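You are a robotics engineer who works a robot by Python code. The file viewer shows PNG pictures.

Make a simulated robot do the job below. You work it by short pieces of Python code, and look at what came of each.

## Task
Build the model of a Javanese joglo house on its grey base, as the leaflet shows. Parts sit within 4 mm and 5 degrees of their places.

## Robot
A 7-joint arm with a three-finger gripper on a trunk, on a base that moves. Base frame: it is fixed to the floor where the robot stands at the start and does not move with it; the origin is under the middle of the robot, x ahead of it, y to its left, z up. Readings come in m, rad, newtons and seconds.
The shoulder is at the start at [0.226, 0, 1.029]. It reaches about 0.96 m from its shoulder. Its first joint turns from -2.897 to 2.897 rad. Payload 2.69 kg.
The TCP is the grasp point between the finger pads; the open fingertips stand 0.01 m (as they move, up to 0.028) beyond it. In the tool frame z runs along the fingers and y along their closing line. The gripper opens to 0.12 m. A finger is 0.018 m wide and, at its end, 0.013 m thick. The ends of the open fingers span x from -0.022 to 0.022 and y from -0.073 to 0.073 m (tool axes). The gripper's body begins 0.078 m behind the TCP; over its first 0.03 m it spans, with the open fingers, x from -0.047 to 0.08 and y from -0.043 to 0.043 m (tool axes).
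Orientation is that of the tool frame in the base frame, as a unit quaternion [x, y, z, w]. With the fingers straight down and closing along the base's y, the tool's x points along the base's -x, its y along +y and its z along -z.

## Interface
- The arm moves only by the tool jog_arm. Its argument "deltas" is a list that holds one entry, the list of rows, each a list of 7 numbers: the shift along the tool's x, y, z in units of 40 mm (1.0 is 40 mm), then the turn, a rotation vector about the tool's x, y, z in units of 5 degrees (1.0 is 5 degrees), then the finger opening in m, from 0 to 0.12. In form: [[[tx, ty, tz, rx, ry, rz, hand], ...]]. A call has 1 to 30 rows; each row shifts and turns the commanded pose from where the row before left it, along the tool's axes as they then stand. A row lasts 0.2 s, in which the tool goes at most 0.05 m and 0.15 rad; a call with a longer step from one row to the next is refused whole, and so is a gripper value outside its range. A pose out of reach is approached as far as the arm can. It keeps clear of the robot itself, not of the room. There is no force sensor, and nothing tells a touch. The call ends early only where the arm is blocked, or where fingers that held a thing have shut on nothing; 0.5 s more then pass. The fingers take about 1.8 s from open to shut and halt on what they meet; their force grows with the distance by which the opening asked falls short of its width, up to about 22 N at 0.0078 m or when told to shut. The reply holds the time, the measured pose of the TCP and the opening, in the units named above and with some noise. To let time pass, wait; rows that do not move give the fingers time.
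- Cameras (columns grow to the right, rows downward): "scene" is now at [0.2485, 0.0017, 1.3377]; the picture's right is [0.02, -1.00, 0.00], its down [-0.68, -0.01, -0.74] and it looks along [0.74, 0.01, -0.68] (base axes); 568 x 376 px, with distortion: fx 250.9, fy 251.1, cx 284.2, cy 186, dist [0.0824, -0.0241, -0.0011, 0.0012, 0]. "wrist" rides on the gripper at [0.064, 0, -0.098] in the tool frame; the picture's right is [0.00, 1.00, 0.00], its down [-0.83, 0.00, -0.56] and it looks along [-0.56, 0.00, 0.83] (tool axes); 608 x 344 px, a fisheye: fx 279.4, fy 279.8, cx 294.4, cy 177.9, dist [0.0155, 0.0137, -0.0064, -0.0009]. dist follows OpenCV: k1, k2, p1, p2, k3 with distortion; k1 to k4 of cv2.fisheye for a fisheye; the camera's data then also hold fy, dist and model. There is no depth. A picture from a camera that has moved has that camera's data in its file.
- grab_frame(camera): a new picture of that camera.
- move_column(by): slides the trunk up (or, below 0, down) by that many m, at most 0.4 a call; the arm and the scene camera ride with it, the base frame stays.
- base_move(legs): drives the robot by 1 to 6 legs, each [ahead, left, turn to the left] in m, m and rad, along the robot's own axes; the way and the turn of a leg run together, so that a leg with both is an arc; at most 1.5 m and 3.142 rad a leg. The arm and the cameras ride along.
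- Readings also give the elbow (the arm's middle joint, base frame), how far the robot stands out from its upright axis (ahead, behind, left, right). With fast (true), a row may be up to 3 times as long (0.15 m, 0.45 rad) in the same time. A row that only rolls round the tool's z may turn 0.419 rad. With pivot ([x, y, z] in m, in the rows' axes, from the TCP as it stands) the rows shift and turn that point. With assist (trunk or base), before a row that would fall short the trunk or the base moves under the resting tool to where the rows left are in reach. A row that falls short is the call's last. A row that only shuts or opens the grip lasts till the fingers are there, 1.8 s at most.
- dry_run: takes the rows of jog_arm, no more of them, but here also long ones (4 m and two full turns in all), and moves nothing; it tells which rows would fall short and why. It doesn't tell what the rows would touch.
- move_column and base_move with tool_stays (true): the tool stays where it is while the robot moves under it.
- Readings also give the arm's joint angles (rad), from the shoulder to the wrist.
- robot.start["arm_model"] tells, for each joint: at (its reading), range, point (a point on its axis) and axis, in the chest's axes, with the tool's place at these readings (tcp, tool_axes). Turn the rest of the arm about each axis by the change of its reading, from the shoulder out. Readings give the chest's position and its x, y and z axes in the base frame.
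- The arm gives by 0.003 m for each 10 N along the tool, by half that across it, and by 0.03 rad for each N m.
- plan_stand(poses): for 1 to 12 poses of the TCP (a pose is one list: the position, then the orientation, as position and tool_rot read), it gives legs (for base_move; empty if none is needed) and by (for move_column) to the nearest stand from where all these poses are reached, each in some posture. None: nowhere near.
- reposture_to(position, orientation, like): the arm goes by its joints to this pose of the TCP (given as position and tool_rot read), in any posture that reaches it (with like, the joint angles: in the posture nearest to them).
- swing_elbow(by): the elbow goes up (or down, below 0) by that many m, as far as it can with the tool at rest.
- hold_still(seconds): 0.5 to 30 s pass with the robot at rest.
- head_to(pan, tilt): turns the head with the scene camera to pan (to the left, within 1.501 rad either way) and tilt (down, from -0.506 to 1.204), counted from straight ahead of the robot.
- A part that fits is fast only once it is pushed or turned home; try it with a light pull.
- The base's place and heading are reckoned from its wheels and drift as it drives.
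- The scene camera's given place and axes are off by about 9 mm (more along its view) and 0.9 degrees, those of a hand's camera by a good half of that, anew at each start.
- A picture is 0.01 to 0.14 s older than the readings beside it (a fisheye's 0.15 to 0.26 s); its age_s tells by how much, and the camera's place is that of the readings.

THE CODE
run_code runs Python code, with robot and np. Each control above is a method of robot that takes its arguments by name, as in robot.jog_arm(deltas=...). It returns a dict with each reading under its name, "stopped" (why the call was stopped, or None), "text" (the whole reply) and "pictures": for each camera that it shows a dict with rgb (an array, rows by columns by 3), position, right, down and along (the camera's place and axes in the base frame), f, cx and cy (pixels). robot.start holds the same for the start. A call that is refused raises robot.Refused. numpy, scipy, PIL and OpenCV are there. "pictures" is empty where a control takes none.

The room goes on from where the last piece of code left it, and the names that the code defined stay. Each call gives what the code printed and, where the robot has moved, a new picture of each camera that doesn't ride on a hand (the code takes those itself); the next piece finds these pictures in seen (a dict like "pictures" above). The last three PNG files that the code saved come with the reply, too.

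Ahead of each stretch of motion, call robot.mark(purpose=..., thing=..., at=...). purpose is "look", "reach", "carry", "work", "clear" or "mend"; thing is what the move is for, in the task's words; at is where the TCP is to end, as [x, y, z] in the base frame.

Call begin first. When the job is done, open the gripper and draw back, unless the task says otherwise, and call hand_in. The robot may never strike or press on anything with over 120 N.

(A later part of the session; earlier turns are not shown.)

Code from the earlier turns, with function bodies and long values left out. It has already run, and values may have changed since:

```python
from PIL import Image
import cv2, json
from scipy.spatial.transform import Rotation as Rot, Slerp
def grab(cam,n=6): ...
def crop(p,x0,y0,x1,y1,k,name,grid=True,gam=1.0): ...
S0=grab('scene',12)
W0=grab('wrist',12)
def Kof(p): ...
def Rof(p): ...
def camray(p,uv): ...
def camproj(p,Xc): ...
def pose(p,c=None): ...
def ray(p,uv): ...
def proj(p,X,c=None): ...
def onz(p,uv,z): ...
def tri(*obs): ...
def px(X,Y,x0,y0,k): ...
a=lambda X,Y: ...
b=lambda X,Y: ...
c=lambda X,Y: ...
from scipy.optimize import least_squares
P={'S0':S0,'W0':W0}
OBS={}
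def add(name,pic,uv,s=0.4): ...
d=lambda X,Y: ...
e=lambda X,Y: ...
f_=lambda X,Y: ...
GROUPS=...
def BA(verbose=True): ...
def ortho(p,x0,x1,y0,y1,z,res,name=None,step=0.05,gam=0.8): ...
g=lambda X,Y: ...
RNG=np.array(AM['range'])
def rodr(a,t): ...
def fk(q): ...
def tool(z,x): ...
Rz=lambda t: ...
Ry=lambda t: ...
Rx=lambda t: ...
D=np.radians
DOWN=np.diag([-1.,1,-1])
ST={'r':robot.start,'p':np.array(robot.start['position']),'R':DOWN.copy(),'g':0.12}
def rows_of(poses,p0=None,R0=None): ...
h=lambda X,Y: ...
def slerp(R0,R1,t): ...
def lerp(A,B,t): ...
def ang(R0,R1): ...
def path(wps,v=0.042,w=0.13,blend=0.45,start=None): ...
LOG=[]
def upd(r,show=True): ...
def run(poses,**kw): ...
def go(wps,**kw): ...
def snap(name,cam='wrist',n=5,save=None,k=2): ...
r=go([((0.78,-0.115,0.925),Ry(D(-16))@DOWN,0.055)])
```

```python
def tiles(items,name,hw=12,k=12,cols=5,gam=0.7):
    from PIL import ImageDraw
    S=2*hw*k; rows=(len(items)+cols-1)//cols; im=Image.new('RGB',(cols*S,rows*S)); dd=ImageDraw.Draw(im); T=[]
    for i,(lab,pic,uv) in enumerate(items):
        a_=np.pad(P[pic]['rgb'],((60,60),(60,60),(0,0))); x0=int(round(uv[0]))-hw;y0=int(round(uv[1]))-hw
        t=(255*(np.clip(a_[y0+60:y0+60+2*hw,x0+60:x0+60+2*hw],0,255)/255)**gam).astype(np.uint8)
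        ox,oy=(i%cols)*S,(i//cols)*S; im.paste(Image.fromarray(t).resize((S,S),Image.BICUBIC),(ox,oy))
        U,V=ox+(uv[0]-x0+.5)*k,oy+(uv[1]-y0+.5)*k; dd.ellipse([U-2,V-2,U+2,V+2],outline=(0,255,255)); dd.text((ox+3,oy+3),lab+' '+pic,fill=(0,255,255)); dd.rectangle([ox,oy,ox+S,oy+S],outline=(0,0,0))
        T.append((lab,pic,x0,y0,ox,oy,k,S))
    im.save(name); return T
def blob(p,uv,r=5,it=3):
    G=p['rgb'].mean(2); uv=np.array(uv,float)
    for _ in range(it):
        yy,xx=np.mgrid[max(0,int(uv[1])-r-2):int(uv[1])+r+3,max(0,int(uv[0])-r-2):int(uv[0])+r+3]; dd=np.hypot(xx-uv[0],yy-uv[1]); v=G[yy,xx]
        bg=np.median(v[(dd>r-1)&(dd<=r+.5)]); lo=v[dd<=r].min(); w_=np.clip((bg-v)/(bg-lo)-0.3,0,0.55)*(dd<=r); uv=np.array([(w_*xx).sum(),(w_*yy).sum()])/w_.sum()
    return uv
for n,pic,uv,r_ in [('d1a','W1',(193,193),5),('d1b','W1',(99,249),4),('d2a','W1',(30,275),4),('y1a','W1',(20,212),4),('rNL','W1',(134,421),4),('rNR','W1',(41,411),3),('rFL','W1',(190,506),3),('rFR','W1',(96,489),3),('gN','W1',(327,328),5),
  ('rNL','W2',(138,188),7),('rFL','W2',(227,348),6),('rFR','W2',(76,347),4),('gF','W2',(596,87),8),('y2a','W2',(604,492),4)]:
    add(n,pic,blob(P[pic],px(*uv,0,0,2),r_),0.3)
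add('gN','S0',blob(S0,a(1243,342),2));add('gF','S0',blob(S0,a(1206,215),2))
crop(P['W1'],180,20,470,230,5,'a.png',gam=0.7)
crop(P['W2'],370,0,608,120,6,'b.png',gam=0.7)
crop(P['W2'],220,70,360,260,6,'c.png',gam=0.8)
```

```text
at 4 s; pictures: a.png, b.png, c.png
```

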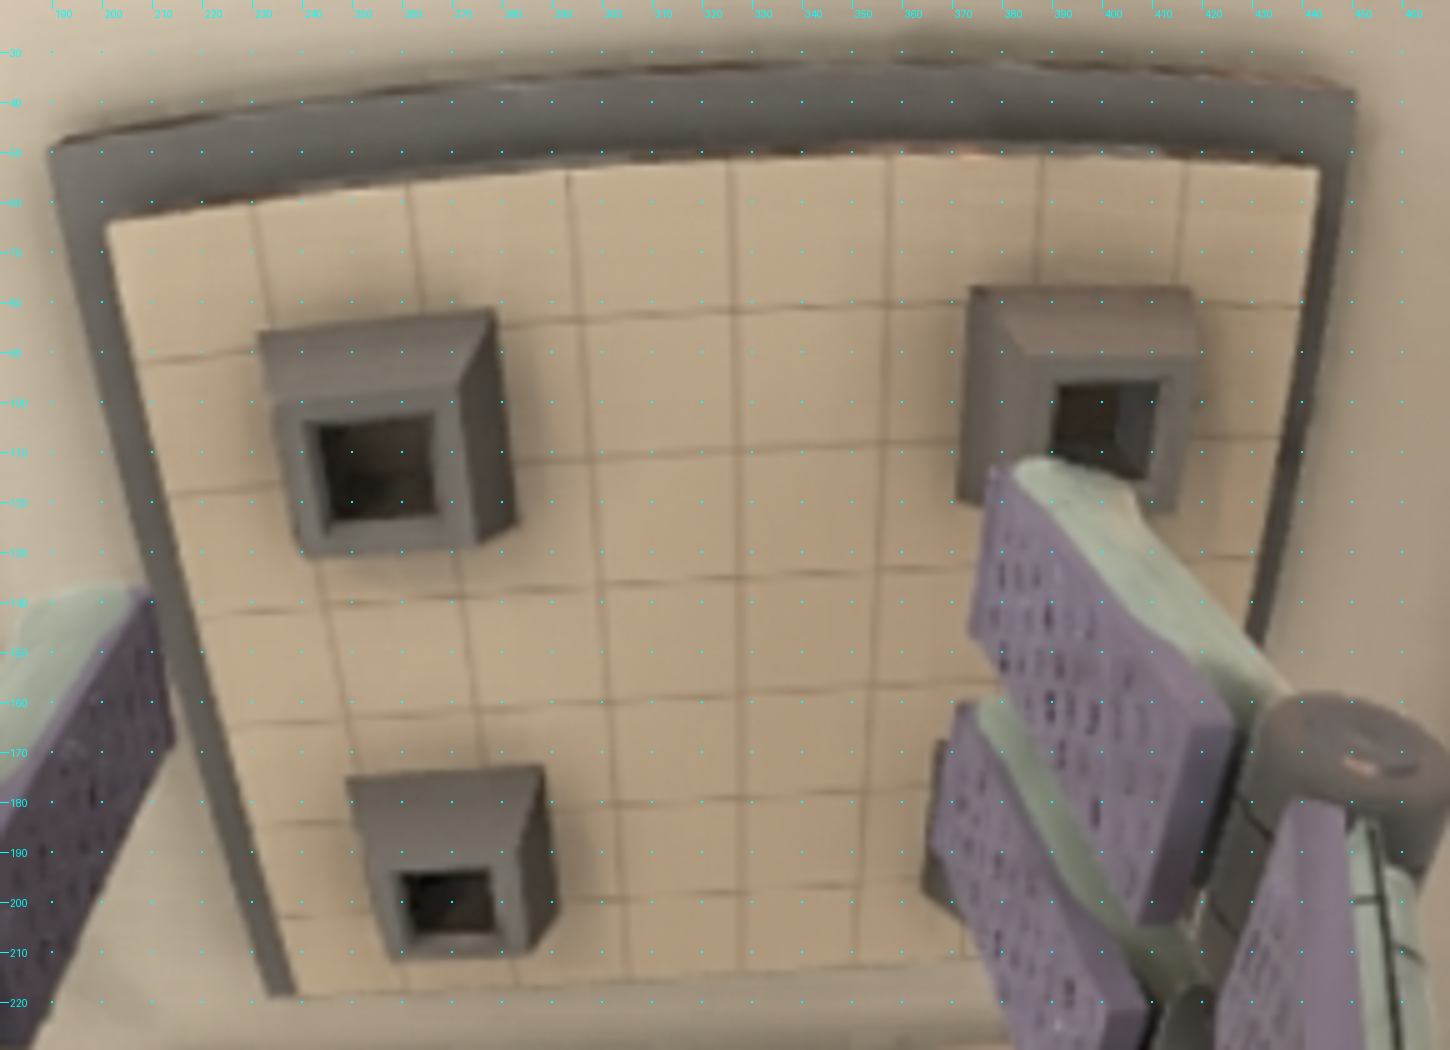

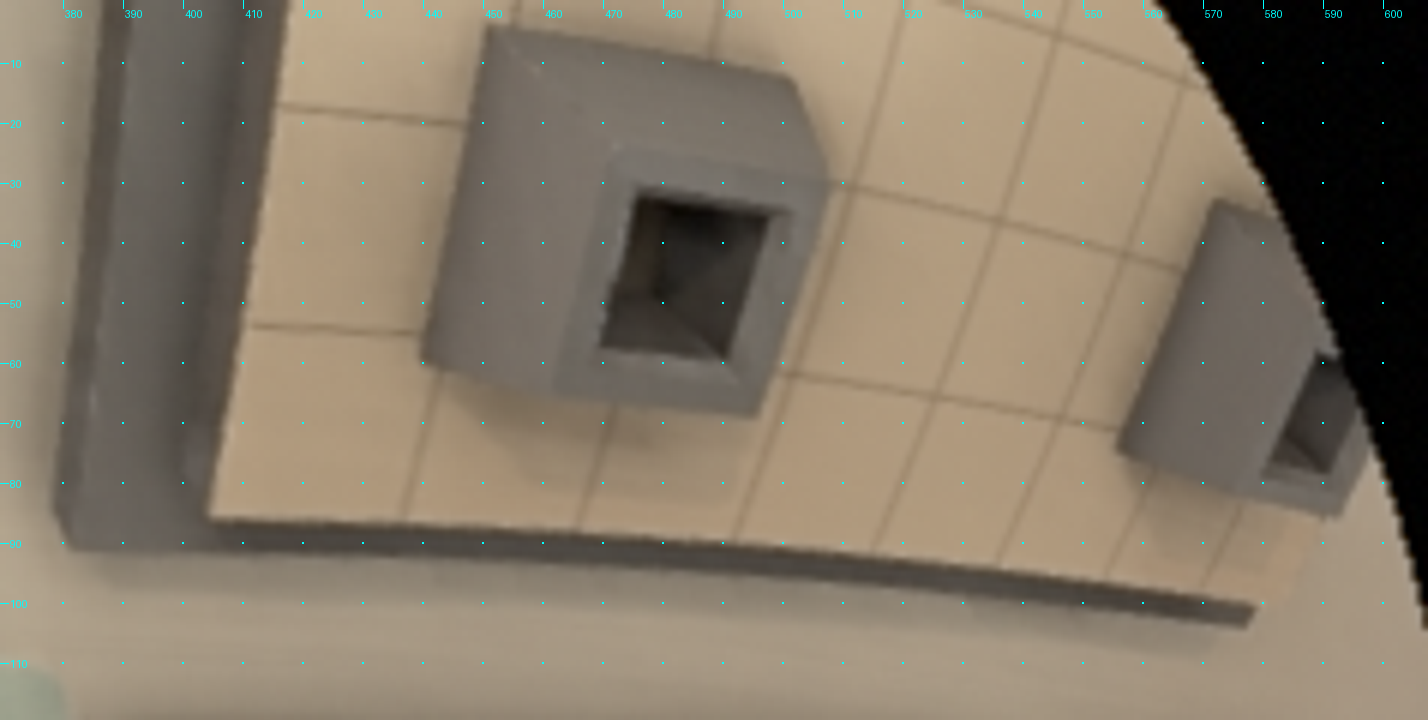

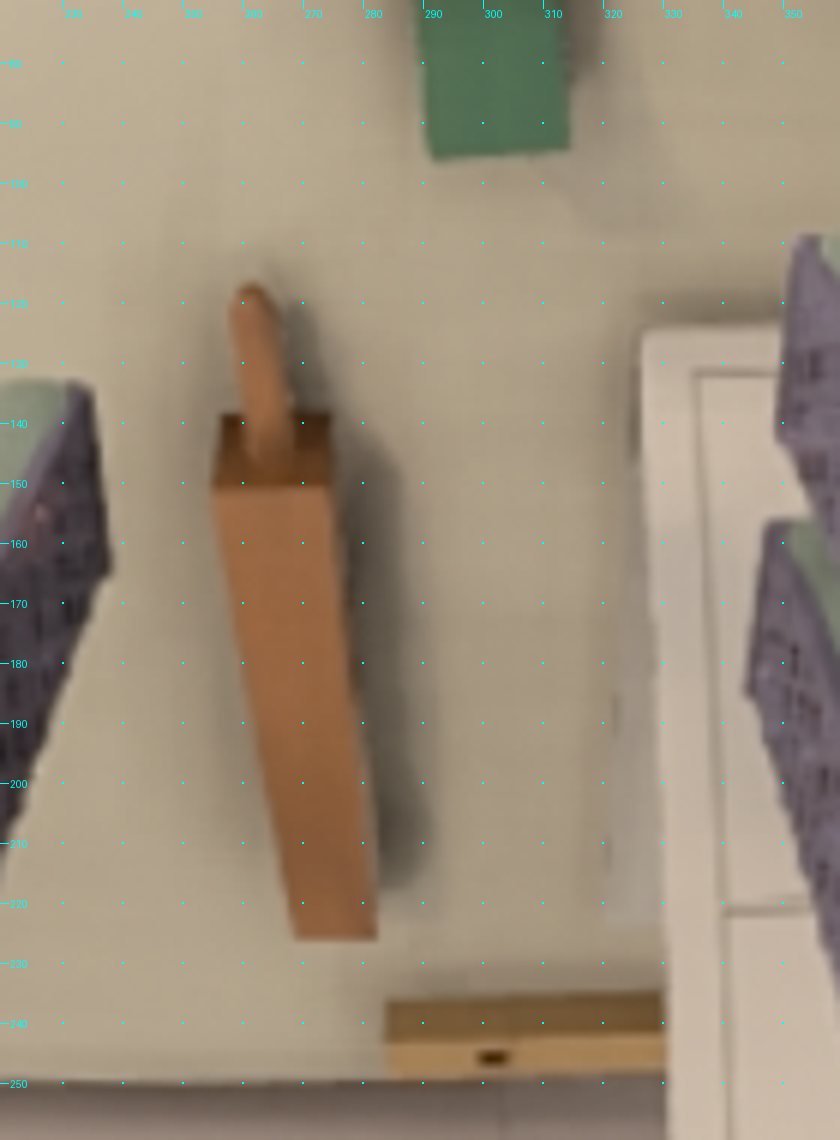

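```python
w1=lambda X,Y:px(X,Y,180,20,5); w2=lambda X,Y:px(X,Y,370,0,6); w2c=lambda X,Y:px(X,Y,220,70,6)
for k in ['sNL','sFL','sFR','sNR']:
    for pic in OBS[k]: OBS[k][pic]=(OBS[k][pic][0],1.0)
add('sNR','W1',w1(375,474),1);add('sFR','W1',w1(449,904),1);add('sNL','W1',w1(1102,433),1);add('sFR','W2',w2(686,281),1.5)
add('tileNL','W1',w1(1319,168));add('tileNR','W1',w1(106,226));add('tileNR','S0',a(1009,656));add('baseNRtop','W1',w1(46,149));add('baseNLtop','W1',w1(1358,92))
for n,L in {'bNR_nl':[('W1',w1(494,310)),('W0',b(445,425)),('S0',a(737,580))],'bNR_nr':[('W1',w1(257,333)),('S0',a(907,574))],'bNR_fl':[('W1',w1(519,523)),('W0',b(505,605))],
 'bNL_nr':[('W1',w1(969,286)),('W0',b(886,387)),('S0',a(407,597))],'bNL_nl':[('W1',w1(1190,287)),('W0',b(1129,370)),('S0',a(235,603))],
 'bFR_nr':[('W1',w1(345,777)),('W0',b(400,828)),('S0',a(880,285)),('W2',w2(487,26))],'bFR_nl':[('W1',w1(543,765)),('W0',b(579,824)),('S0',a(731,289)),('W2',w2(792,77))],
 'bFL_nr':[('W1',w1(937,740)),('W0',b(966,808)),('S0',a(438,302)),('W2',w2(1213,198))],
 'p1tl':[('W2',w2c(332,485)),('S0',h(279,540))],'p1tr':[('W2',w2c(212,489)),('S0',h(338,537))],'p1fl':[('W2',w2c(378,940)),('S0',h(231,281))],'p1fr':[('W2',w2c(295,940)),('S0',h(279,280))],'p1bl':[('W2',w2c(331,411)),('S0',h(272,578))],
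 'p1tip':[('W2',w2c(250,286))],'lfBR':[('W2',w2c(642,328)),('S0',g(1420,1015)),('W0',b(299,1099))],'y2a':[('S0',h(136,185))],
 'gFl':[('W2',w2c(571,150)),('S0',a(1163,101)),('W0',b(174,1037))],'gFr':[('W2',w2c(431,160)),('S0',a(1215,99)),('W0',b(121,1037))]}.items():
    for pic,uv in L: add(n,pic,uv,0.45)
GROUPS+=[['tileNL','tileNR','bNR_nl','bNR_nr','bNR_fl','bNL_nr','bNL_nl','bFR_nr','bFR_nl','bFL_nr'],['p1tl','p1tr','p1fl','p1fr'],['gN','gF']]
BA()
```

```text
cost 23.518594041802626 141
wrist [ 0.0003 -0.0011 -0.0001 -0.0019 -0.0004  0.0017] [0.0028 0.0026 0.0026 0.0033 0.002  0.0026]
scene [ 0.0015  0.0042 -0.0079 -0.0065 -0.0167 -0.007 ] [0.0032 0.0032 0.0026 0.0041 0.003  0.0029]
sNL [0.6281 0.1536 0.825 ] [0.003  0.003  0.0033] {'S0': [0.4, 0.0], 'W0': [-0.4, 0.8], 'W1': [0.7, -0.8]}
sFL [0.7387 0.1631 0.825 ] [0.0037 0.0032 0.0033] {'S0': [-0.0, 0.1], 'W0': [-0.2, 0.5]}
sFR [0.7495 0.0226 0.825 ] [0.003  0.003  0.0032] {'S0': [-0.1, 0.1], 'W0': [-0.3, 0.6], 'W1': [0.6, -0.8], 'W2': [-0.7, 0.2]}
sNR [0.6399 0.0136 0.825 ] [0.0029 0.003  0.0033] {'S0': [-0.0, -0.0], 'W0': [-0.5, 1.2], 'W1': [0.4, -1.0]}
tileNL [0.574  0.1996 0.8049] [0.0029 0.0029 0.0031] {'S0': [0.2, -0.2], 'W0': [-0.6, 1.0], 'W1': [0.7, -0.9]}
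baseNLtop [0.559  0.2137 0.7896] [0.003  0.003  0.0032] {'S0': [-0.4, -0.5], 'W0': [-0.2, 0.5], 'W1': [0.2, -0.8]}
baseNRtop [ 0.5802 -0.0557  0.7896] [0.0029 0.003  0.0032] {'S0': [-0.0, -0.2], 'W0': [-0.3, -0.1], 'W1': [0.3, -0.6]}
d1a [ 0.6196 -0.1884  0.7902] [0.0029 0.003  0.0033] {'S0': [-0.1, -0.0], 'W0': [0.0, 0.6], 'W1': [0.0, -0.6]}
d1b [ 0.6485 -0.2953  0.7902] [0.0029 0.0032 0.0033] {'S0': [-0.1, 0.1], 'W0': [0.0, 0.5], 'W1': [0.0, -0.5]}
d2a [ 0.6621 -0.4009  0.7902] [0.003  0.0035 0.0033] {'S0': [0.1, -0.0], 'W0': [-0.1, 0.5], 'W1': [0.1, -0.5]}
d2b [ 0.6696 -0.5116  0.7902] [0.0033 0.0039 0.0033] {'S0': [-0.1, 0.0], 'W0': [-0.2, 0.5]}
y1a [ 0.6077 -0.3771  0.7898] [0.003  0.0035 0.0034] {'S0': [-0.0, 0.1], 'W0': [-0.2, 0.7], 'W1': [0.1, -0.5]}
rNL [ 0.7904 -0.3216  0.8168] [0.0029 0.0032 0.0032] {'S0': [-0.0, 0.0], 'W0': [-0.0, 0.5], 'W1': [0.1, -0.5], 'W2': [0.1, 0.0]}
rNR [ 0.789  -0.4634  0.8168] [0.0031 0.0036 0.0032] {'S0': [-0.1, -0.1], 'W0': [-0.3, 0.7], 'W1': [0.0, -0.4]}
rFL [ 0.9014 -0.3236  0.8168] [0.0033 0.0032 0.0032] {'S0': [0.0, -0.0], 'W0': [-0.2, 0.6], 'W1': [0.1, -0.3], 'W2': [0.1, -0.1]}
rFR [ 0.9002 -0.4654  0.8168] [0.0034 0.0036 0.0032] {'S0': [0.0, -0.1], 'W0': [-0.3, 0.3], 'W1': [0.0, -0.3], 'W2': [0.2, -0.1]}
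rcNL [ 0.712  -0.24    0.7795] [0.0034 0.0034 0.0038] {'S0': [0.0, 0.2], 'W0': [-0.0, 0.6]}
rcNR [ 0.7093 -0.5443  0.7794] [0.0036 0.0045 0.0038] {'S0': [-0.1, 0.2], 'W0': [-0.3, 0.7]}
fintip [ 1.0709 -0.5322  0.8141] [0.0067 0.0058 0.0048] {'S0': [-0.1, -0.1], 'W0': [-0.1, 0.3]}
uNR [0.5627 0.3006 0.7935] [0.0037 0.0034 0.0054] {'S0': [-0.2, -0.2], 'W0': [-0.4, 0.3]}
uNL [0.5548 0.4465 0.7935] [0.0038 0.0045 0.0054] {'S0': [-0.0, 0.7], 'W0': [-0.3, 0.9]}
uFR [0.7388 0.3124 0.7935] [0.0052 0.0036 0.0054] {'S0': [-0.2, -0.1], 'W0': [-0.4, 0.4]}
tabNL [0.5136 0.4912 0.7763] [0.004  0.0065 0.0074] {'S0': [-0.1, 0.0], 'W0': [-0.3, 0.4]}
p1tip [ 0.854  -0.1463  0.7869] [0.0034 0.003  0.0039] {'S0': [-0.1, 0.3], 'W0': [-0.6, -0.3], 'W2': [0.1, 0.4]}
gN [ 0.7208 -0.1185  0.7901] [0.0032 0.0031 0.0037] {'W1': [0.1, -0.5], 'S0': [-0.1, 0.1]}
gF [ 0.7765 -0.1124  0.7901] [0.003  0.0029 0.0037] {'W2': [-0.0, 0.1], 'S0': [-0.0, 0.0]}
y2a [ 1.1076 -0.101   0.7937] [0.0114 0.0031 0.0066] {'W2': [-0.1, 0.0], 'S0': [-0.1, 0.1]}
tileNR [ 0.5937 -0.0396  0.805 ] [0.0028 0.0029 0.0031] {'W1': [0.2, -0.8], 'S0': [-0.0, -0.4]}
bNR_nl [0.6144 0.0356 0.805 ] [0.0028 0.0029 0.0031] {'W1': [0.2, -0.7], 'W0': [0.1, 0.5], 'S0': [0.3, 0.2]}
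bNR_nr [ 0.6179 -0.0114  0.805 ] [0.0028 0.0029 0.0031] {'W1': [0.2, -0.7], 'S0': [-0.1, 0.2]}
bNR_fl [0.6608 0.0396 0.805 ] [0.0029 0.0029 0.0031] {'W1': [0.1, -0.9], 'W0': [0.1, 0.8]}
bNL_nr [0.6066 0.1284 0.805 ] [0.0029 0.0029 0.0031] {'W1': [0.4, -0.7], 'W0': [-0.3, 0.7], 'S0': [0.1, 0.1]}
bNL_nl [0.6028 0.1756 0.805 ] [0.0029 0.0029 0.0031] {'W1': [0.7, -0.6], 'W0': [-0.5, 0.6], 'S0': [0.1, 0.3]}
bFR_nr [ 0.7279 -0.0029  0.805 ] [0.0029 0.0029 0.0031] {'W1': [0.3, -0.5], 'W0': [0.0, 0.4], 'S0': [0.0, 0.1], 'W2': [-0.2, 0.2]}
bFR_nl [0.7238 0.0444 0.8051] [0.0029 0.0029 0.0031] {'W1': [0.4, -0.8], 'W0': [-0.0, 0.2], 'S0': [0.0, 0.4], 'W2': [-0.4, 0.4]}
bFL_nr [0.7165 0.137  0.8049] [0.0029 0.0029 0.0031] {'W1': [0.3, -0.4], 'W0': [-0.4, 0.4], 'S0': [0.0, 0.2], 'W2': [0.2, 0.2]}
p1tl [ 0.8875 -0.1342  0.7975] [0.0054 0.003  0.0058] {'W2': [-0.1, -0.1], 'S0': [-0.2, -0.3]}
p1tr [ 0.8885 -0.1547  0.7975] [0.0055 0.0031 0.0058] {'W2': [0.0, -0.0], 'S0': [0.1, -0.1]}
p1fl [ 1.0369 -0.1308  0.7975] [0.0087 0.003  0.0058] {'W2': [-0.2, -0.1], 'S0': [-0.4, -0.1]}
p1fr [ 1.0374 -0.1504  0.7975] [0.0087 0.0031 0.0058] {'W2': [0.0, -0.0], 'S0': [0.1, -0.0]}
p1bl [ 0.8877 -0.1353  0.7786] [0.0075 0.003  0.0083] {'W2': [0.0, 0.1], 'S0': [0.1, 0.1]}
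lfBR [ 0.8644 -0.0826  0.7837] [0.0031 0.0029 0.0035] {'W2': [0.0, 0.1], 'S0': [0.2, -0.4], 'W0': [-0.2, 0.0]}
gFl [ 0.8149 -0.0984  0.8067] [0.003  0.0029 0.0033] {'W2': [-0.2, -0.1], 'S0': [-0.3, 0.1], 'W0': [-0.0, 1.0]}
gFr [ 0.817  -0.1173  0.8064] [0.003  0.0029 0.0034] {'W2': [-0.1, -0.0], 'S0': [-0.0, 0.1], 'W0': [-0.0, 0.8]}
at 4 s; pictures: none, as the robot has not moved
```

```python
def fkw(r):
    C=np.array(r['chest axes']).T; U,_,V=np.linalg.svd(C);C=U@V; t,R,pts,ax=fk(np.array(r['joint angles'])); U,_,V=np.linalg.svd(R);R=U@V
    return C@t+r['chest position'],C@R
for k in ['W0','W1','W2']:
    p=P[k];r=p['r'];t,R=fkw(r);Rm=Rot.from_quat(r['tool_rot']).as_matrix();pc,Rc=p['cmd']
    rv=lambda A,B:np.round(Rot.from_matrix(A@B.T).as_rotvec()*1e3,1)
    print(k,'fk-cmd',np.round((t-pc)*1e3,1),rv(R,Rc),'meas-cmd',np.round((r['position']-pc)*1e3,1),rv(Rm,Rc))
    print('   cam in meas',Rm.T@(p['position']-r['position']),Rot.from_matrix(Rm.T@Rof(p)).as_rotvec(),' in fk',R.T@(p['position']-t),Rot.from_matrix(R.T@Rof(p)).as_rotvec())
for k in ['S0','S1','S2']: print(P[k]['position'],P[k]['along'],P[k]['right'])
```

```text
W0 fk-cmd [-0.4 -0.4 -0.2] [-0.1  1.6 -0.7] meas-cmd [0. 0. 0.] [0. 0. 0.]
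   cam in meas [ 0.0645  0.0002 -0.0976] [-0.4629 -0.46    1.5165]  in fk [ 0.0642  0.0006 -0.0977] [-0.4643 -0.461   1.5155]
W1 fk-cmd [ 0.2  0.3 -0.1] [-2.6 -0.7  2.9] meas-cmd [ 1.3 -0.5 -0.1] [-2.  -2.2 -0.1]
   cam in meas [ 0.0646  0.0012 -0.0974] [-0.4612 -0.4595  1.5168]  in fk [ 0.0636  0.0005 -0.0973] [-0.4622 -0.4613  1.5195]
W2 fk-cmd [-0.6  0.5  0.1] [-0.1  6.   3.8] meas-cmd [ 0.6 -0.9  0.7] [-0.3  2.2  2. ]
   cam in meas [ 0.0646  0.0007 -0.0977] [-0.4604 -0.4592  1.516 ]  in fk [ 0.0637 -0.0005 -0.0977] [-0.4625 -0.4631  1.5168]
[0.2485 0.0017 1.3377] [ 0.7353  0.013  -0.6776] [ 0.0176 -0.9998  0.    ]
[0.2485 0.0018 1.3375] [ 0.7353  0.0129 -0.6777] [ 0.0177 -0.9998  0.0001]
[0.2485 0.0018 1.3375] [ 0.7353  0.0129 -0.6776] [ 0.0177 -0.9998  0.0001]
at 4 s; pictures: none, as the robot has not moved
```

```python
from scipy.ndimage import map_coordinates, gaussian_filter, gaussian_filter1d
def T_(R,t):
    T=np.eye(4);T[:3,:3]=R;T[:3,3]=t;return T
inv=np.linalg.inv
def ap(T,X): return np.array(X,float)@T[:3,:3].T+T[:3,3]
def dT(x): return T_(Rot.from_rotvec(x[3:6]).as_matrix(),x[:3])
def camT(p): return T_(*pose(p))
def frustum(cx,cy,z0,z1,a0,b0,a1=None,b1=None,bottom=True,sides=True):
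    a1=a0 if a1 is None else a1;b1=b0 if b1 is None else b1
    sg=[(1,1),(-1,1),(-1,-1),(1,-1)];B=[np.array([cx+i*a0/2,cy+j*b0/2,z0]) for i,j in sg];Tt=[np.array([cx+i*a1/2,cy+j*b1/2,z1]) for i,j in sg]
    N=[np.cross(B[(i+1)%4]-B[i],Tt[i]-B[i]) for i in range(4)];N=[n/np.linalg.norm(n) for n in N];E=[];up=np.array([0,0,1.])
    for i in range(4):
        E.append(('e',Tt[i],Tt[(i+1)%4],[N[i],up]))
        if bottom:E.append(('e',B[i],B[(i+1)%4],[N[i],-up]))
        if sides:E.append(('e',B[i],Tt[i],[N[i],N[i-1]]))
    H=[(N[i],N[i]@B[i]) for i in range(4)]+[(up,z1),(-up,-z0)]
    return E+[('solid',np.array([h_[0] for h_ in H]),np.array([h_[1] for h_ in H]),None)]
SOCK={'FL':(.055,.07),'FR':(.055,-.07),'NL':(-.055,.07),'NR':(-.055,-.07)}
def base_model(zt=0.028,zl=0.012,sb=0.047,st=0.032,hs=0.02):
    E=frustum(0,0,0,zl,.24,.27,bottom=False,sides=False)+frustum(0,0,zl,zt,.21,.24,bottom=False,sides=False)
    for x,y in SOCK.values(): E+=frustum(x,y,zt,zt+hs,sb,sb,st,st)
    for x in np.arange(-.075,.08,.03): E.append(('l',np.array([x,-.117,zt]),np.array([x,.117,zt]),[np.array([0,0,1.])]))
    for y in np.arange(-.09,.1,.03): E.append(('l',np.array([-.102,y,zt]),np.array([.102,y,zt]),[np.array([0,0,1.])]))
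    return E
def cyl(x,y,z0,z1,r): return [('c',np.array([x,y,z0]),np.array([x,y,z1]),r)]
def circ(x,y,z,r,n=12):
    t=np.linspace(0,2*np.pi,n+1);r=r/np.cos(np.pi/n);Q=np.c_[x+r*np.cos(t),y+r*np.sin(t),np.full(n+1,z)]
    return [('o',Q[i],Q[i+1],[np.array([0,0,1.])]) for i in range(n)]
def post_model(w=0.02,L=0.15,r=0.004): return frustum(0,0,0,L,w,w)+cyl(0,0,L+0.003,L+0.028,r)
def moved(E,T):
    o=[]
    for k,A,B,N in E:
        if k=='solid': n=A@T[:3,:3].T;o.append((k,n,B+n@T[:3,3],None))
        else:o.append((k,ap(T,A),ap(T,B),N if k=='c' else [T[:3,:3]@n for n in N]))
    return o
def solids(E): return [e for e in E if e[0]=='solid']
def segs(E,eye):
    A_=[];B_=[];K=[];V=[]
    for k,A,B,N in E:
        if k=='solid':continue
        if k=='c':
            s=np.cross(B-A,eye-A);s*=N/np.linalg.norm(s)
            for q in(1,-1):A_.append(A+q*s);B_.append(B+q*s);K.append('e');V.append(True)
        else:
            A_.append(A);B_.append(B);K.append(k);v=eye-(A+B)/2;V.append(any(n@v>0 for n in N))
    return np.array(A_),np.array(B_),K,V
def hidden(E,eye,Q,m=0.0003):
    hid=np.zeros(len(Q),bool)
    for _,n,dd,_ in solids(E):
        num=(dd-m)[None]-Q@n.T;den=(eye-Q)@n.T;den=np.where(abs(den)<1e-12,1e-12,den);t=num/den
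        lo=np.where(den<0,t,0).max(1);hi=np.where(den>0,t,1).min(1);hid|=np.maximum(lo,0)<np.minimum(hi,1)
    return hid
def fmask(p):
    if 'mask' in p: return p['mask']
    a_=gaussian_filter(p['rgb'],(1,1,0));R_,G_,B_=a_[...,0],a_[...,1],a_[...,2]
    m=((B_>G_*1.08)&(B_>G_+4)&(R_>G_)&(B_>R_-3))|((G_>R_*0.985)&(G_<R_*1.22)&(G_>B_*1.1)&(G_>50))
    m=cv2.morphologyEx(m.astype(np.uint8),cv2.MORPH_OPEN,np.ones((3,3)))
    if p['model']=='fisheye':
        yy,xx=np.mgrid[:m.shape[0],:m.shape[1]];m[np.hypot(xx-p['cx'],yy-p['cy'])>312]=1
    p['mask']=cv2.dilate(m,np.ones((7,7)))>0;return p['mask']
def samples(p,E,Tco,step=3,usemask=True):
    eye=inv(Tco)[:3,3];A,B,K,V=segs(E,eye);I=[];S=[]
    for i in range(len(A)):
        if not V[i]:continue
        tt=np.linspace(0,1,9);uv=camproj(p,ap(Tco,A[i]+tt[:,None]*(B[i]-A[i])));cl=np.r_[0,np.cumsum(np.linalg.norm(np.diff(uv,axis=0),axis=1))];L=min(cl[-1],1500)
        ss=[0.5] if K[i]=='o' else np.interp(np.arange(2,L-1.5,step),cl,tt)
        I+=[i]*len(ss);S+=list(ss)
    I=np.array(I);S=np.array(S);Q=A[I]+S[:,None]*(B[I]-A[I]);Qc=ap(Tco,Q);uv=camproj(p,Qc);tg=camproj(p,ap(Tco,Q+1e-3*(B[I]-A[I])))-uv;tg/=np.linalg.norm(tg,axis=1)[:,None];n=np.c_[-tg[:,1],tg[:,0]]
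    H,W=p['rgb'].shape[:2];ok=(uv[:,0]>3)&(uv[:,0]<W-4)&(uv[:,1]>3)&(uv[:,1]<H-4)&(Qc[:,2]>0.005)&~hidden(E,eye,Q)
    if usemask: ok[ok]&=~fmask(p)[uv[ok,1].round().astype(int),uv[ok,0].round().astype(int)]
    return I[ok],S[ok],uv[ok],n[ok],np.array(K)[I[ok]]
def search(p,uv,n,K,rad,thr=2.0):
    ds=0.25;t=np.arange(-rad-3,rad+3.01,ds);U=uv[:,None]+t[None,:,None]*n[:,None];tg=np.c_[n[:,1],-n[:,0]][:,None]
    pr=np.stack([np.mean([map_coordinates(p['rgb'][...,c_],[(U+o*tg)[...,1],(U+o*tg)[...,0]],order=1,mode='nearest') for o in(-1,0,1)],0) for c_ in range(3)],-1)
    ge=np.linalg.norm(gaussian_filter1d(pr,2.4,axis=1,order=1),axis=2)/ds/1.73;gl=gaussian_filter1d(pr.mean(2),3.6,axis=1,order=2)/ds**2*2-ge*0.3
    gq=np.where((K=='l')[:,None],gl,ge);pk=np.zeros_like(gq);pk[:,1:-1]=gq[:,1:-1]*((gq[:,1:-1]>=gq[:,:-2])&(gq[:,1:-1]>gq[:,2:]))
    sc=np.sqrt(np.maximum(pk,0))*(pk>thr)*np.exp(-0.5*(t/(0.8*rad))**2)*(abs(t)<=rad);j=np.clip(sc.argmax(1),1,len(t)-2);i=np.arange(len(j));y0,y1,y2=gq[i,j-1],gq[i,j],gq[i,j+1]
    off=t[j]+ds*0.5*(y0-y2)/np.minimum(y0-2*y1+y2,-1e-9);return off,sc.max(1)>0
def efit(fn,x0,sig,rads=(5,3,2,1.5),thr=2.0,spx=0.7,quiet=False,usemask=True):
    # fn(x)-> list of (pic,model,Tcam_obj)
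    x0=np.array(x0,float);x=x0.copy();sig=np.array(sig,float)
    for rad in rads:
        M=[]
        for p,E,T in fn(x):
            I,S,uv,n,K=samples(p,E,T,usemask=usemask)
            if len(I)==0: M.append(None);continue
            off,ok=search(p,uv,n,K,rad,thr);M.append((I[ok],S[ok],(uv+off[:,None]*n)[ok],n[ok]) if ok.any() else None)
        def res(z):
            r=[]
            for (p,E,T),m in zip(fn(x0+z*sig),M):
                if m is None: continue
                I,S,uv,n=m;A,B,_,_=segs(E,inv(T)[:3,3]);e_=((camproj(p,ap(T,A[I]+S[:,None]*(B[I]-A[I])))-uv)*n).sum(1);cs=rad*0.3;r.append(np.sign(e_)*cs*np.sqrt(np.log1p((e_/cs)**2))/spx)
            return np.concatenate(r+[z])
        s=least_squares(res,(x-x0)/sig,diff_step=None,max_nfev=25);x=x0+s.x*sig
    sd=np.sqrt(np.diag(inv(s.jac.T@s.jac)))*sig
    if not quiet: print('n',[0 if m is None else len(m[0]) for m in M],'med px %.2f'%(np.median(abs(s.fun[:-len(x)]))*spx))
    return x,sd
def overlay(p,items,box,k,name,gam=0.75,usemask=False):
    from PIL import ImageDraw
    if box is None:
        uv=np.vstack([samples(p,E,T,usemask=False)[2] for E,T in items]);H,W=p['rgb'].shape[:2];box=(max(0,int(uv[:,0].min())-15),max(0,int(uv[:,1].min())-15),min(W,int(uv[:,0].max())+15),min(H,int(uv[:,1].max())+15))
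    if k is None:k=int(max(2,min(1100/(box[2]-box[0]),850/(box[3]-box[1]),10)))
    im=crop(p,*box,k,name,gam=gam);dd=ImageDraw.Draw(im)
    for (E,T),col in zip(items,[(0,255,0),(255,255,0),(255,0,255),(0,128,255),(255,0,0)]*3):
        for u,v in samples(p,E,T,step=3,usemask=usemask)[2]:
            U,V=(u-box[0]+.5)*k-.5,(v-box[1]+.5)*k-.5;dd.rectangle([U-.5,V-.5,U+1,V+1],fill=col)
    im.save(name)
ZT=0.7775
def planar(x): return T_(Rz(x[3]),x[:3])
LIE=T_(Ry(D(90)),[0,0,0.01])   # post lying: foot at origin, pin along +x
pics=['W0','W1','W2','S0']
def fn(x):
    E=base_model(0.028,*x[4:8]);o=[]
    for i,k in enumerate(pics):
        C=inv(camT(P[k])@dT(x[14+6*i:20+6*i]));o.append((P[k],E,C@planar(x[:4])))
        if k!='W0':o.append((P[k],post_model(*x[11:14]),C@planar([x[8],x[9],x[2],x[10]])@LIE))
    return o
x0=np.r_[0.689,0.088,ZT,0.08,0.012,0.047,0.032,0.02,1.037,-0.1406,np.pi+0.026,0.02,0.15,0.004,np.zeros(24)]
x,sd=efit(fn,x0,np.r_[[.01]*3,.05,[.003]*4,.01,.01,.05,.002,.003,.001,np.tile([.0007]*3+[.003]*3,3),[.002]*3,[.003]*3],rads=(3,2,1.5))
print(x[:14]);print(sd[:14]);print(x[14:].reshape(-1,6))
o=fn(x);overlay(P['W1'],[o[1][1:]],None,None,'a.png');overlay(P['W2'],[o[3][1:],o[4][1:]],None,3,'b.png')
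```

```text
n [773, 1141, 64, 482, 105, 484, 32] med px 0.14
[ 0.6888  0.0886  0.7778  0.0793  0.0134  0.0479  0.0342  0.0223  1.0376 -0.1399  3.1713  0.02    0.1491  0.0038]
[0.0004 0.0005 0.0005 0.0014 0.0001 0.0001 0.0001 0.0001 0.0012 0.0008 0.0024 0.0002 0.001  0.0003]
[[-0.0005  0.0007  0.0006 -0.0018  0.0008  0.0001]
 [-0.0001 -0.0006 -0.0007 -0.0015  0.0028  0.0006]
 [ 0.0005 -0.     -0.0002 -0.0008  0.0008  0.002 ]
 [-0.0003 -0.0002  0.0024  0.0002 -0.0002  0.0008]]
at 4 s; pictures: a.png, b.png
```

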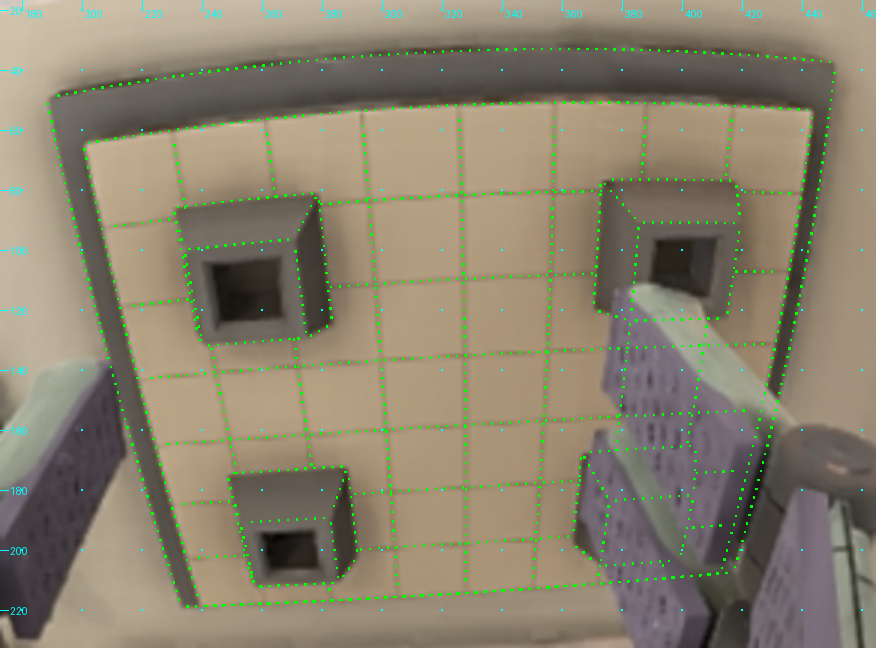

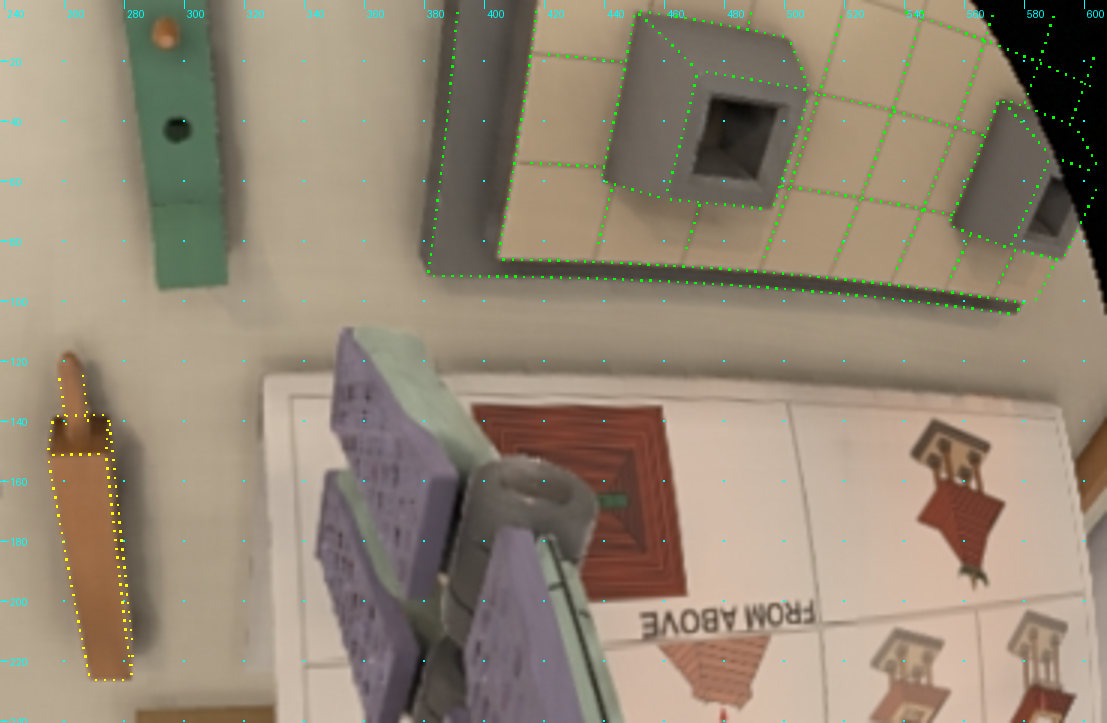

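```python
BM=base_model(0.028,0.014,0.048,0.034,0.022);PM=post_model();TB=planar(x[:4]);P1=planar([x[8]+.0005,x[9],x[2],x[10]])@LIE
TC=T_(Rot.from_rotvec([-0.4615,-0.4596,1.5164]).as_matrix(),[0.0645,0.0005,-0.0976])
def tooly(uv,y):
    d_=TC[:3,:3]@camray(W0,uv)[0];o=TC[:3,3];return o+d_*(y-o[1])/d_[1]
for g_,L,Th in [(0.12,[e(388,180),e(347,360),e(330,424),e(286,568)],[b(270,324),b(331,540)]),(0.08,[w1(990,467),w1(969,635),w1(957,703),w1(930,850)],[w1(151,592),w1(176,745)]),(0.0555,[w2c(797,236),w2c(776,440),w2c(766,522),w2c(744,692)],[w2c(93,385),w2c(112,573)])]:
    print(g_);print(np.array([tooly(u,g_/2) for u in L]+[tooly(u,-g_/2) for u in Th]))
print('knuckles',[tooly(px(*u,0,0,2),y) for u,y in[((833,325),0.045),((349,395),-0.045)]])
crop(P['W2'],140,90,460,344,4,'a.png',gam=0.8)
crop(P['S1'],215,40,310,220,6,'b.png',gam=0.8)
```

```text
0.12
[[ 0.0207  0.06    0.0106]
 [ 0.0023  0.06    0.0102]
 [-0.005   0.06    0.0102]
 [-0.0234  0.06    0.0108]
 [ 0.0082 -0.06    0.009 ]
 [-0.0096 -0.06    0.0096]]
0.08
[[ 0.0202  0.04    0.0244]
 [ 0.0028  0.04    0.0232]
 [-0.0052  0.04    0.0235]
 [-0.0241  0.04    0.024 ]
 [ 0.0084 -0.04    0.0209]
 [-0.0091 -0.04    0.021 ]]
0.0555
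[[ 0.0214  0.0278  0.0253]
 [ 0.0035  0.0278  0.0253]
 [-0.0044  0.0278  0.0256]
 [-0.0225  0.0278  0.0261]
 [ 0.0093 -0.0278  0.0231]
 [-0.0079 -0.0277  0.0225]]
knuckles [array([ 0.0165,  0.045 , -0.0149]), array([ 0.0029, -0.045 , -0.0186])]
at 4 s; pictures: a.png, b.png
```

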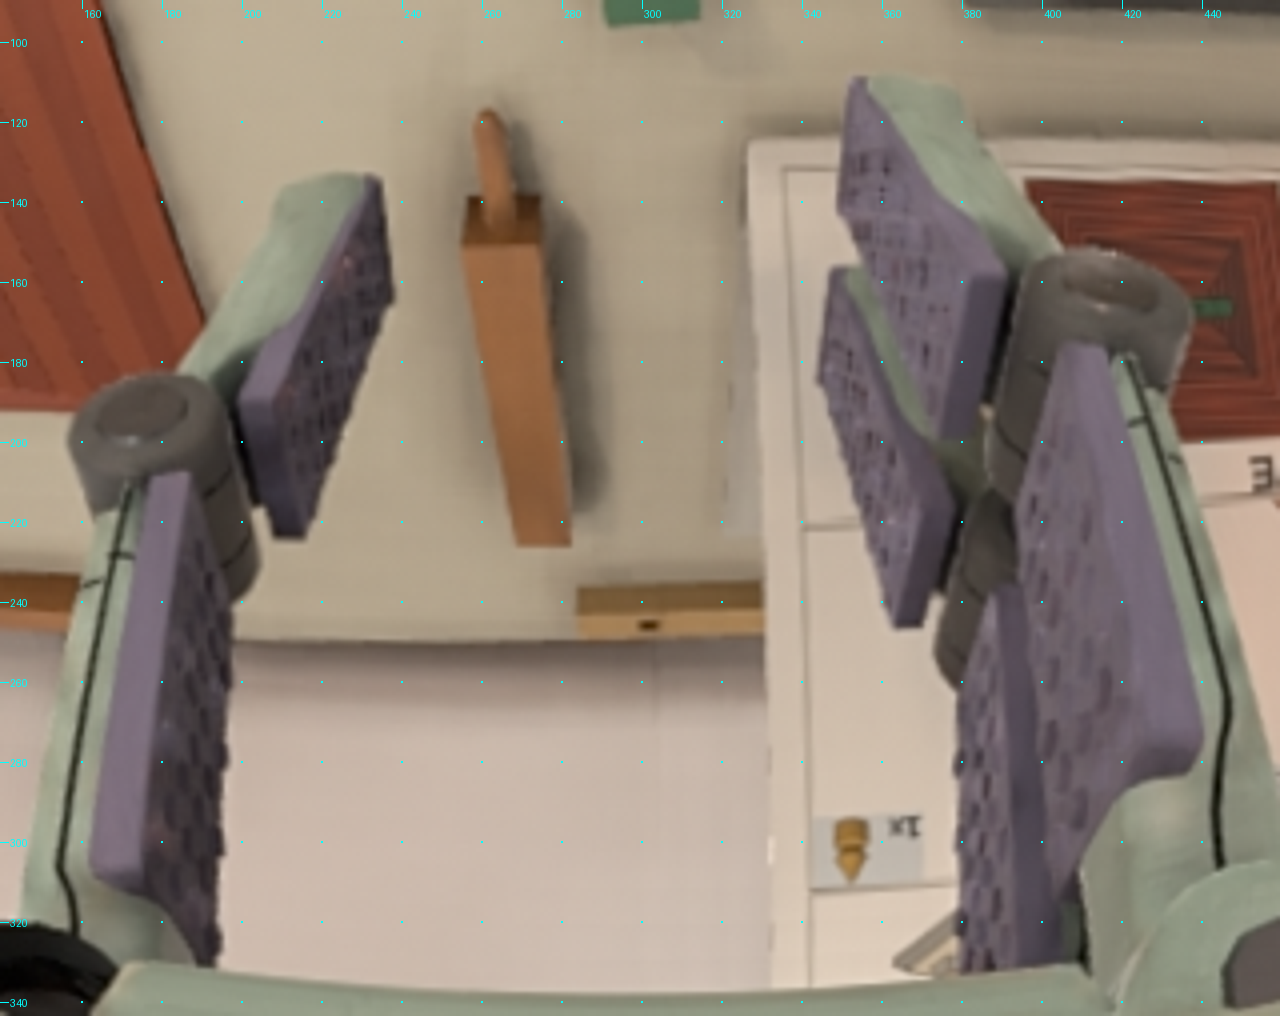

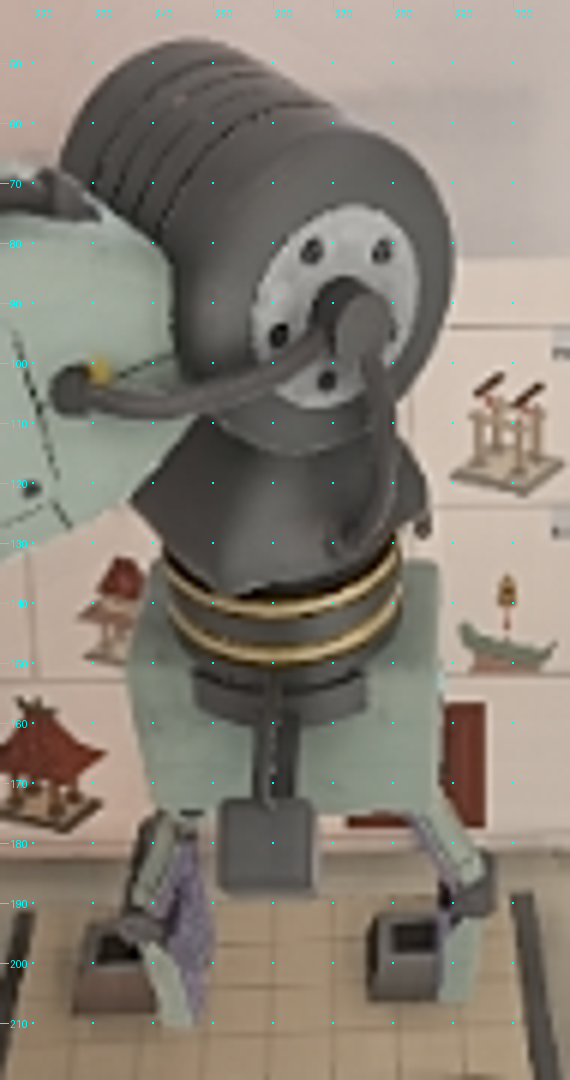

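```python
def jac(q):
    t,R,pts,ax=fk(q);return t,R,np.vstack([np.cross(ax,t-pts).T,ax.T]),pts
def chestT(r=None):
    r=r or ST['r'];C=np.array(r['chest axes']).T;U,_,V=np.linalg.svd(C);return T_(U@V,r['chest position'])
def swiv(q):
    pts=fk(q)[2];S,E,W=pts[1],pts[3],pts[5];u=(W-S)/np.linalg.norm(W-S);l=np.cross([0,0,1],u);l/=np.linalg.norm(l);up=np.cross(u,l);return np.degrees(np.arctan2((E-S)@up,(E-S)@l))
def track(q,poses,C,Wt=np.ones(7)):
    Ci=inv(C);Q=[];q=np.array(q,float)
    for p,R,_ in poses:
        pt=ap(Ci,p);Rt=Ci[:3,:3]@R
        for it in range(14):
            t,Rc,J,_=jac(q);U,_,V=np.linalg.svd(Rc);er=np.r_[pt-t,Rot.from_matrix(Rt@(U@V).T).as_rotvec()]
            if np.linalg.norm(er)<1e-4:break
            w_=Wt.copy()
            for _ in range(2):
                dq=w_*(J.T@np.linalg.solve((J*w_)@J.T+1e-5*np.eye(6),er))*(0.4 if it<3 else 1);bad=((q+dq)<RNG[:,0])|((q+dq)>RNG[:,1])
                if not bad.any():break
                w_[bad]=1e-4
            q=np.clip(q+np.clip(dq,-.2,.2),RNG[:,0],RNG[:,1])
        Q.append(np.r_[q,np.linalg.norm(er)])
    return np.array(Q)
for r0,st,ch,r in LOG:
    Q=track(r0['joint angles'],ch,chestT(r0));print(swiv(np.array(r0['joint angles'])),Q[-1],swiv(Q[-1,:7]),r['joint angles'],swiv(np.array(r['joint angles'])))
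def postgrasp(Tp,s=0.108,th=20,clr=0.002):
    ax=Tp[:3,2].copy();ax[2]=0;ax/=np.linalg.norm(ax);t=D(th);R=tool(-ax*np.sin(t)+[0,0,-np.cos(t)],ax)
    p=Tp[:3,3]+ax*(s+0.022*np.sin(t));p[2]=Tp[2,3]-0.01+clr+0.028*np.cos(t)+0.022*abs(np.sin(t));return p,R
pg,Rg=postgrasp(P1);print(pg,Rg)
G=inv(T_(Rg,pg))@P1
def postplace(G,sock,dirn,h_,TBx=None):
    TBx=TB if TBx is None else TBx
    c_=[TBx@T_(Rz(k*np.pi/2),[*SOCK[sock],0.028+h_])@inv(G) for k in range(4)];T=max(c_,key=lambda T:T[:3,2]@dirn);return T[:3,3],T[:3,:3]
for dirn in([1,0,0],[0,-1,0],[0,1,0]):
    pp,Rp=postplace(G,'FR',dirn,0.04)
    for sg in (1,-1):
        L=path([(pg,Rg,.04)])
        mid=Rz(sg*D(80))@Ry(D(15))@DOWN
        L+=path([(pg+[-.05,0,.1],Rg,0),((0.74,-0.08,1.0),mid,0),(pp+[0,0,.03],Rp,0),(pp,Rp,0)],start=L[-1])
        Q=track(ST['r']['joint angles'],L,chestT());print(dirn,sg,len(L),Q[-1],Q[:,7].max(),swiv(Q[-1,:7]))
```

```text
-5.967655749855162 [-1.3029  1.8896  1.2055  2.1505 -1.9822 -1.6416 -0.9286  0.    ] 7.347609169441081 [-1.307, 1.895, 1.208, 2.15, -1.986, -1.634, -0.927] 7.721042904893442
7.721042904893442 [-0.6739  1.9027  1.5338  1.7412 -1.6568 -1.4181 -1.0915  0.    ] 13.490905262981162 [-0.672, 1.878, 1.513, 1.738, -1.641, -1.447, -1.094] 11.60379819782841
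[ 0.9226 -0.1434  0.8136] [[-0.9393 -0.0297  0.3419]
 [-0.0279  0.9996  0.0102]
 [-0.342  -0.     -0.9397]]
[1, 0, 0] 1 38 [-1.2771  2.1642  2.0951  2.5656 -2.8623  1.0803 -2.3374  0.2314] 0.45138042431746156 42.34499456388074
[1, 0, 0] -1 37 [-1.2752  2.0262  1.6659  2.5484 -0.4154 -1.1817  1.2399  0.0001] 9.44381440336897e-05 26.484990095492464
[0, -1, 0] 1 30 [-1.1933  1.2917  1.2258  1.514  -2.3979 -1.4109 -1.9732  0.    ] 9.023434396783179e-05 -25.18757348656981
[0, -1, 0] -1 42 [-1.247   1.6355  1.6058  1.5139 -2.849  -1.2372 -1.6619  0.    ] 0.21061206670290428 4.0011339320173835
[0, 1, 0] 1 40 [-0.0484  2.1642  2.4406  1.4317 -1.7498 -2.0071  0.6206  0.0176] 0.19090684478403683 57.67095949452403
[0, 1, 0] -1 30 [-0.0484  2.1642  2.4406  1.4317 -1.7498 -2.0071  0.6206  0.0176] 0.049531083901260334 57.67095949452378
at 4 s; pictures: none, as the robot has not moved
```

```python
r=go([(pg-Rg[:,2]*0.085,Rg,0.042),(pg-Rg[:,2]*0.04,Rg,0.042)])
p=snap('W3',save='a.png')
def toolT(): return T_(ST['R'],ST['p'])
def fitlying(p,E,T0,sig=(.005,.005,.002,.05),**kw):
    C=inv(camT(p));mk=lambda x:T_(Rz(x[3])@T0[:3,:3],T0[:3,3]+x[:3])
    x,sd=efit(lambda x:[(p,E,C@mk(x))],np.zeros(4),sig,**kw);print('d',x,'sd',sd);return mk(x)
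P1b=fitlying(p,PM,P1);overlay(p,[(PM,inv(camT(p))@P1b)],None,None,'b.png');print(postgrasp(P1b))
```

```text
t 5.7 stopped None pos [ 0.9097 -0.144   0.8515] err mm [ 0.7 -0.2  0.3] deg [0.04 0.3  0.05] grip 0.0426 
  q [-0.391, 1.723, 1.66, 1.26, -1.468, -1.323, -0.932] elbow [0.5718, 0.1037, 1.0819] base [0.0016, 0.0024, -0.001] chest [0.1252, 0.0002, 1.029]
n [165] med px 0.14
d [ 0.0006  0.0006 -0.0002  0.0018] sd [0.0003 0.0001 0.0005 0.0009]
(array([ 0.9232, -0.1429,  0.8134]), array([[-0.9392, -0.0315,  0.3419],
       [-0.0296,  0.9995,  0.0108],
       [-0.342 ,  0.    , -0.9397]]))
at 6 s; pictures: scene, a.png, b.png
```

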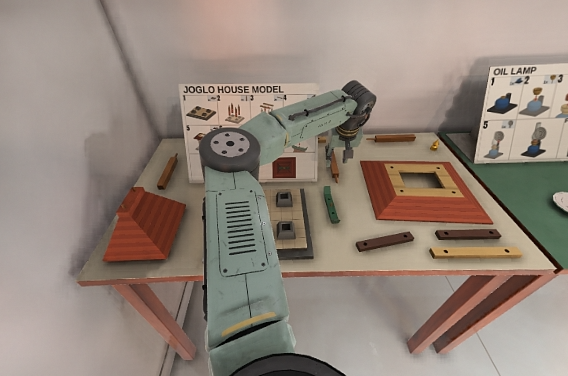

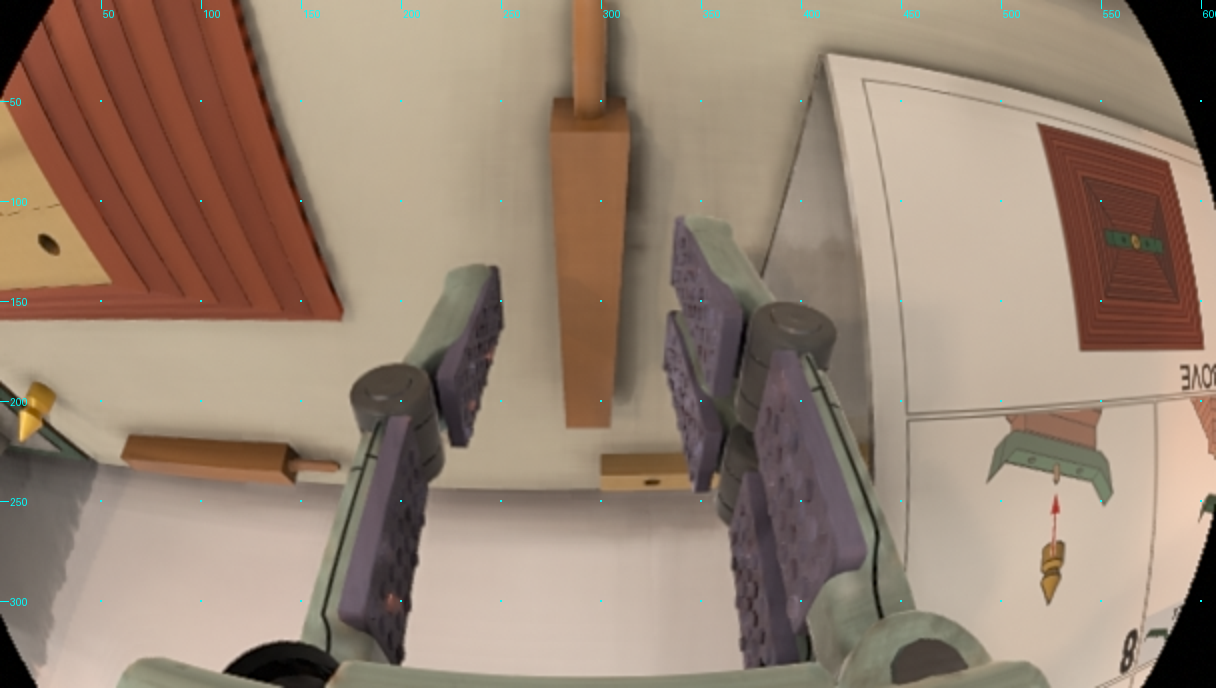

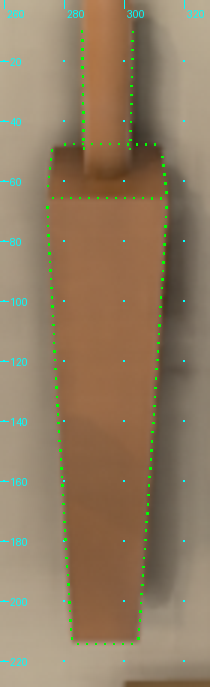

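```python
def grip(g_):
    return run([(ST['p'],ST['R'],g_)])
pg,Rg=postgrasp(P1b)
go([(pg,Rg,0.04)],v=0.02); grip(0.0)
p=snap('W4',save='a.png')
P1c=fitlying(p,PM,P1b)
```

```text
t 6.9 stopped None pos [ 0.9238 -0.1434  0.8145] err mm [ 0.6 -0.5  1.1] deg [ 0.04  0.3  -0.05] grip 0.0396 
  q [-0.358, 1.67, 1.702, 1.19, -1.443, -1.267, -0.904] elbow [0.575, 0.093, 1.0606] base [0.0016, 0.0024, -0.001] chest [0.1252, 0.0002, 1.0288]
t 7.8 stopped None pos [ 0.9237 -0.1433  0.8145] err mm [ 0.5 -0.4  1.1] deg [ 0.04 -0.17 -0.05] grip 0.0204 
  q [-0.363, 1.672, 1.703, 1.201, -1.435, -1.262, -0.915] elbow [0.5738, 0.0906, 1.0604] base [0.0016, 0.0024, -0.001] chest [0.1253, 0.0002, 1.0287]
n [196] med px 0.16
d [-0.0012 -0.0003  0.0016  0.0014] sd [0.0002 0.0001 0.0003 0.0007]
at 8 s; pictures: scene, a.png
```

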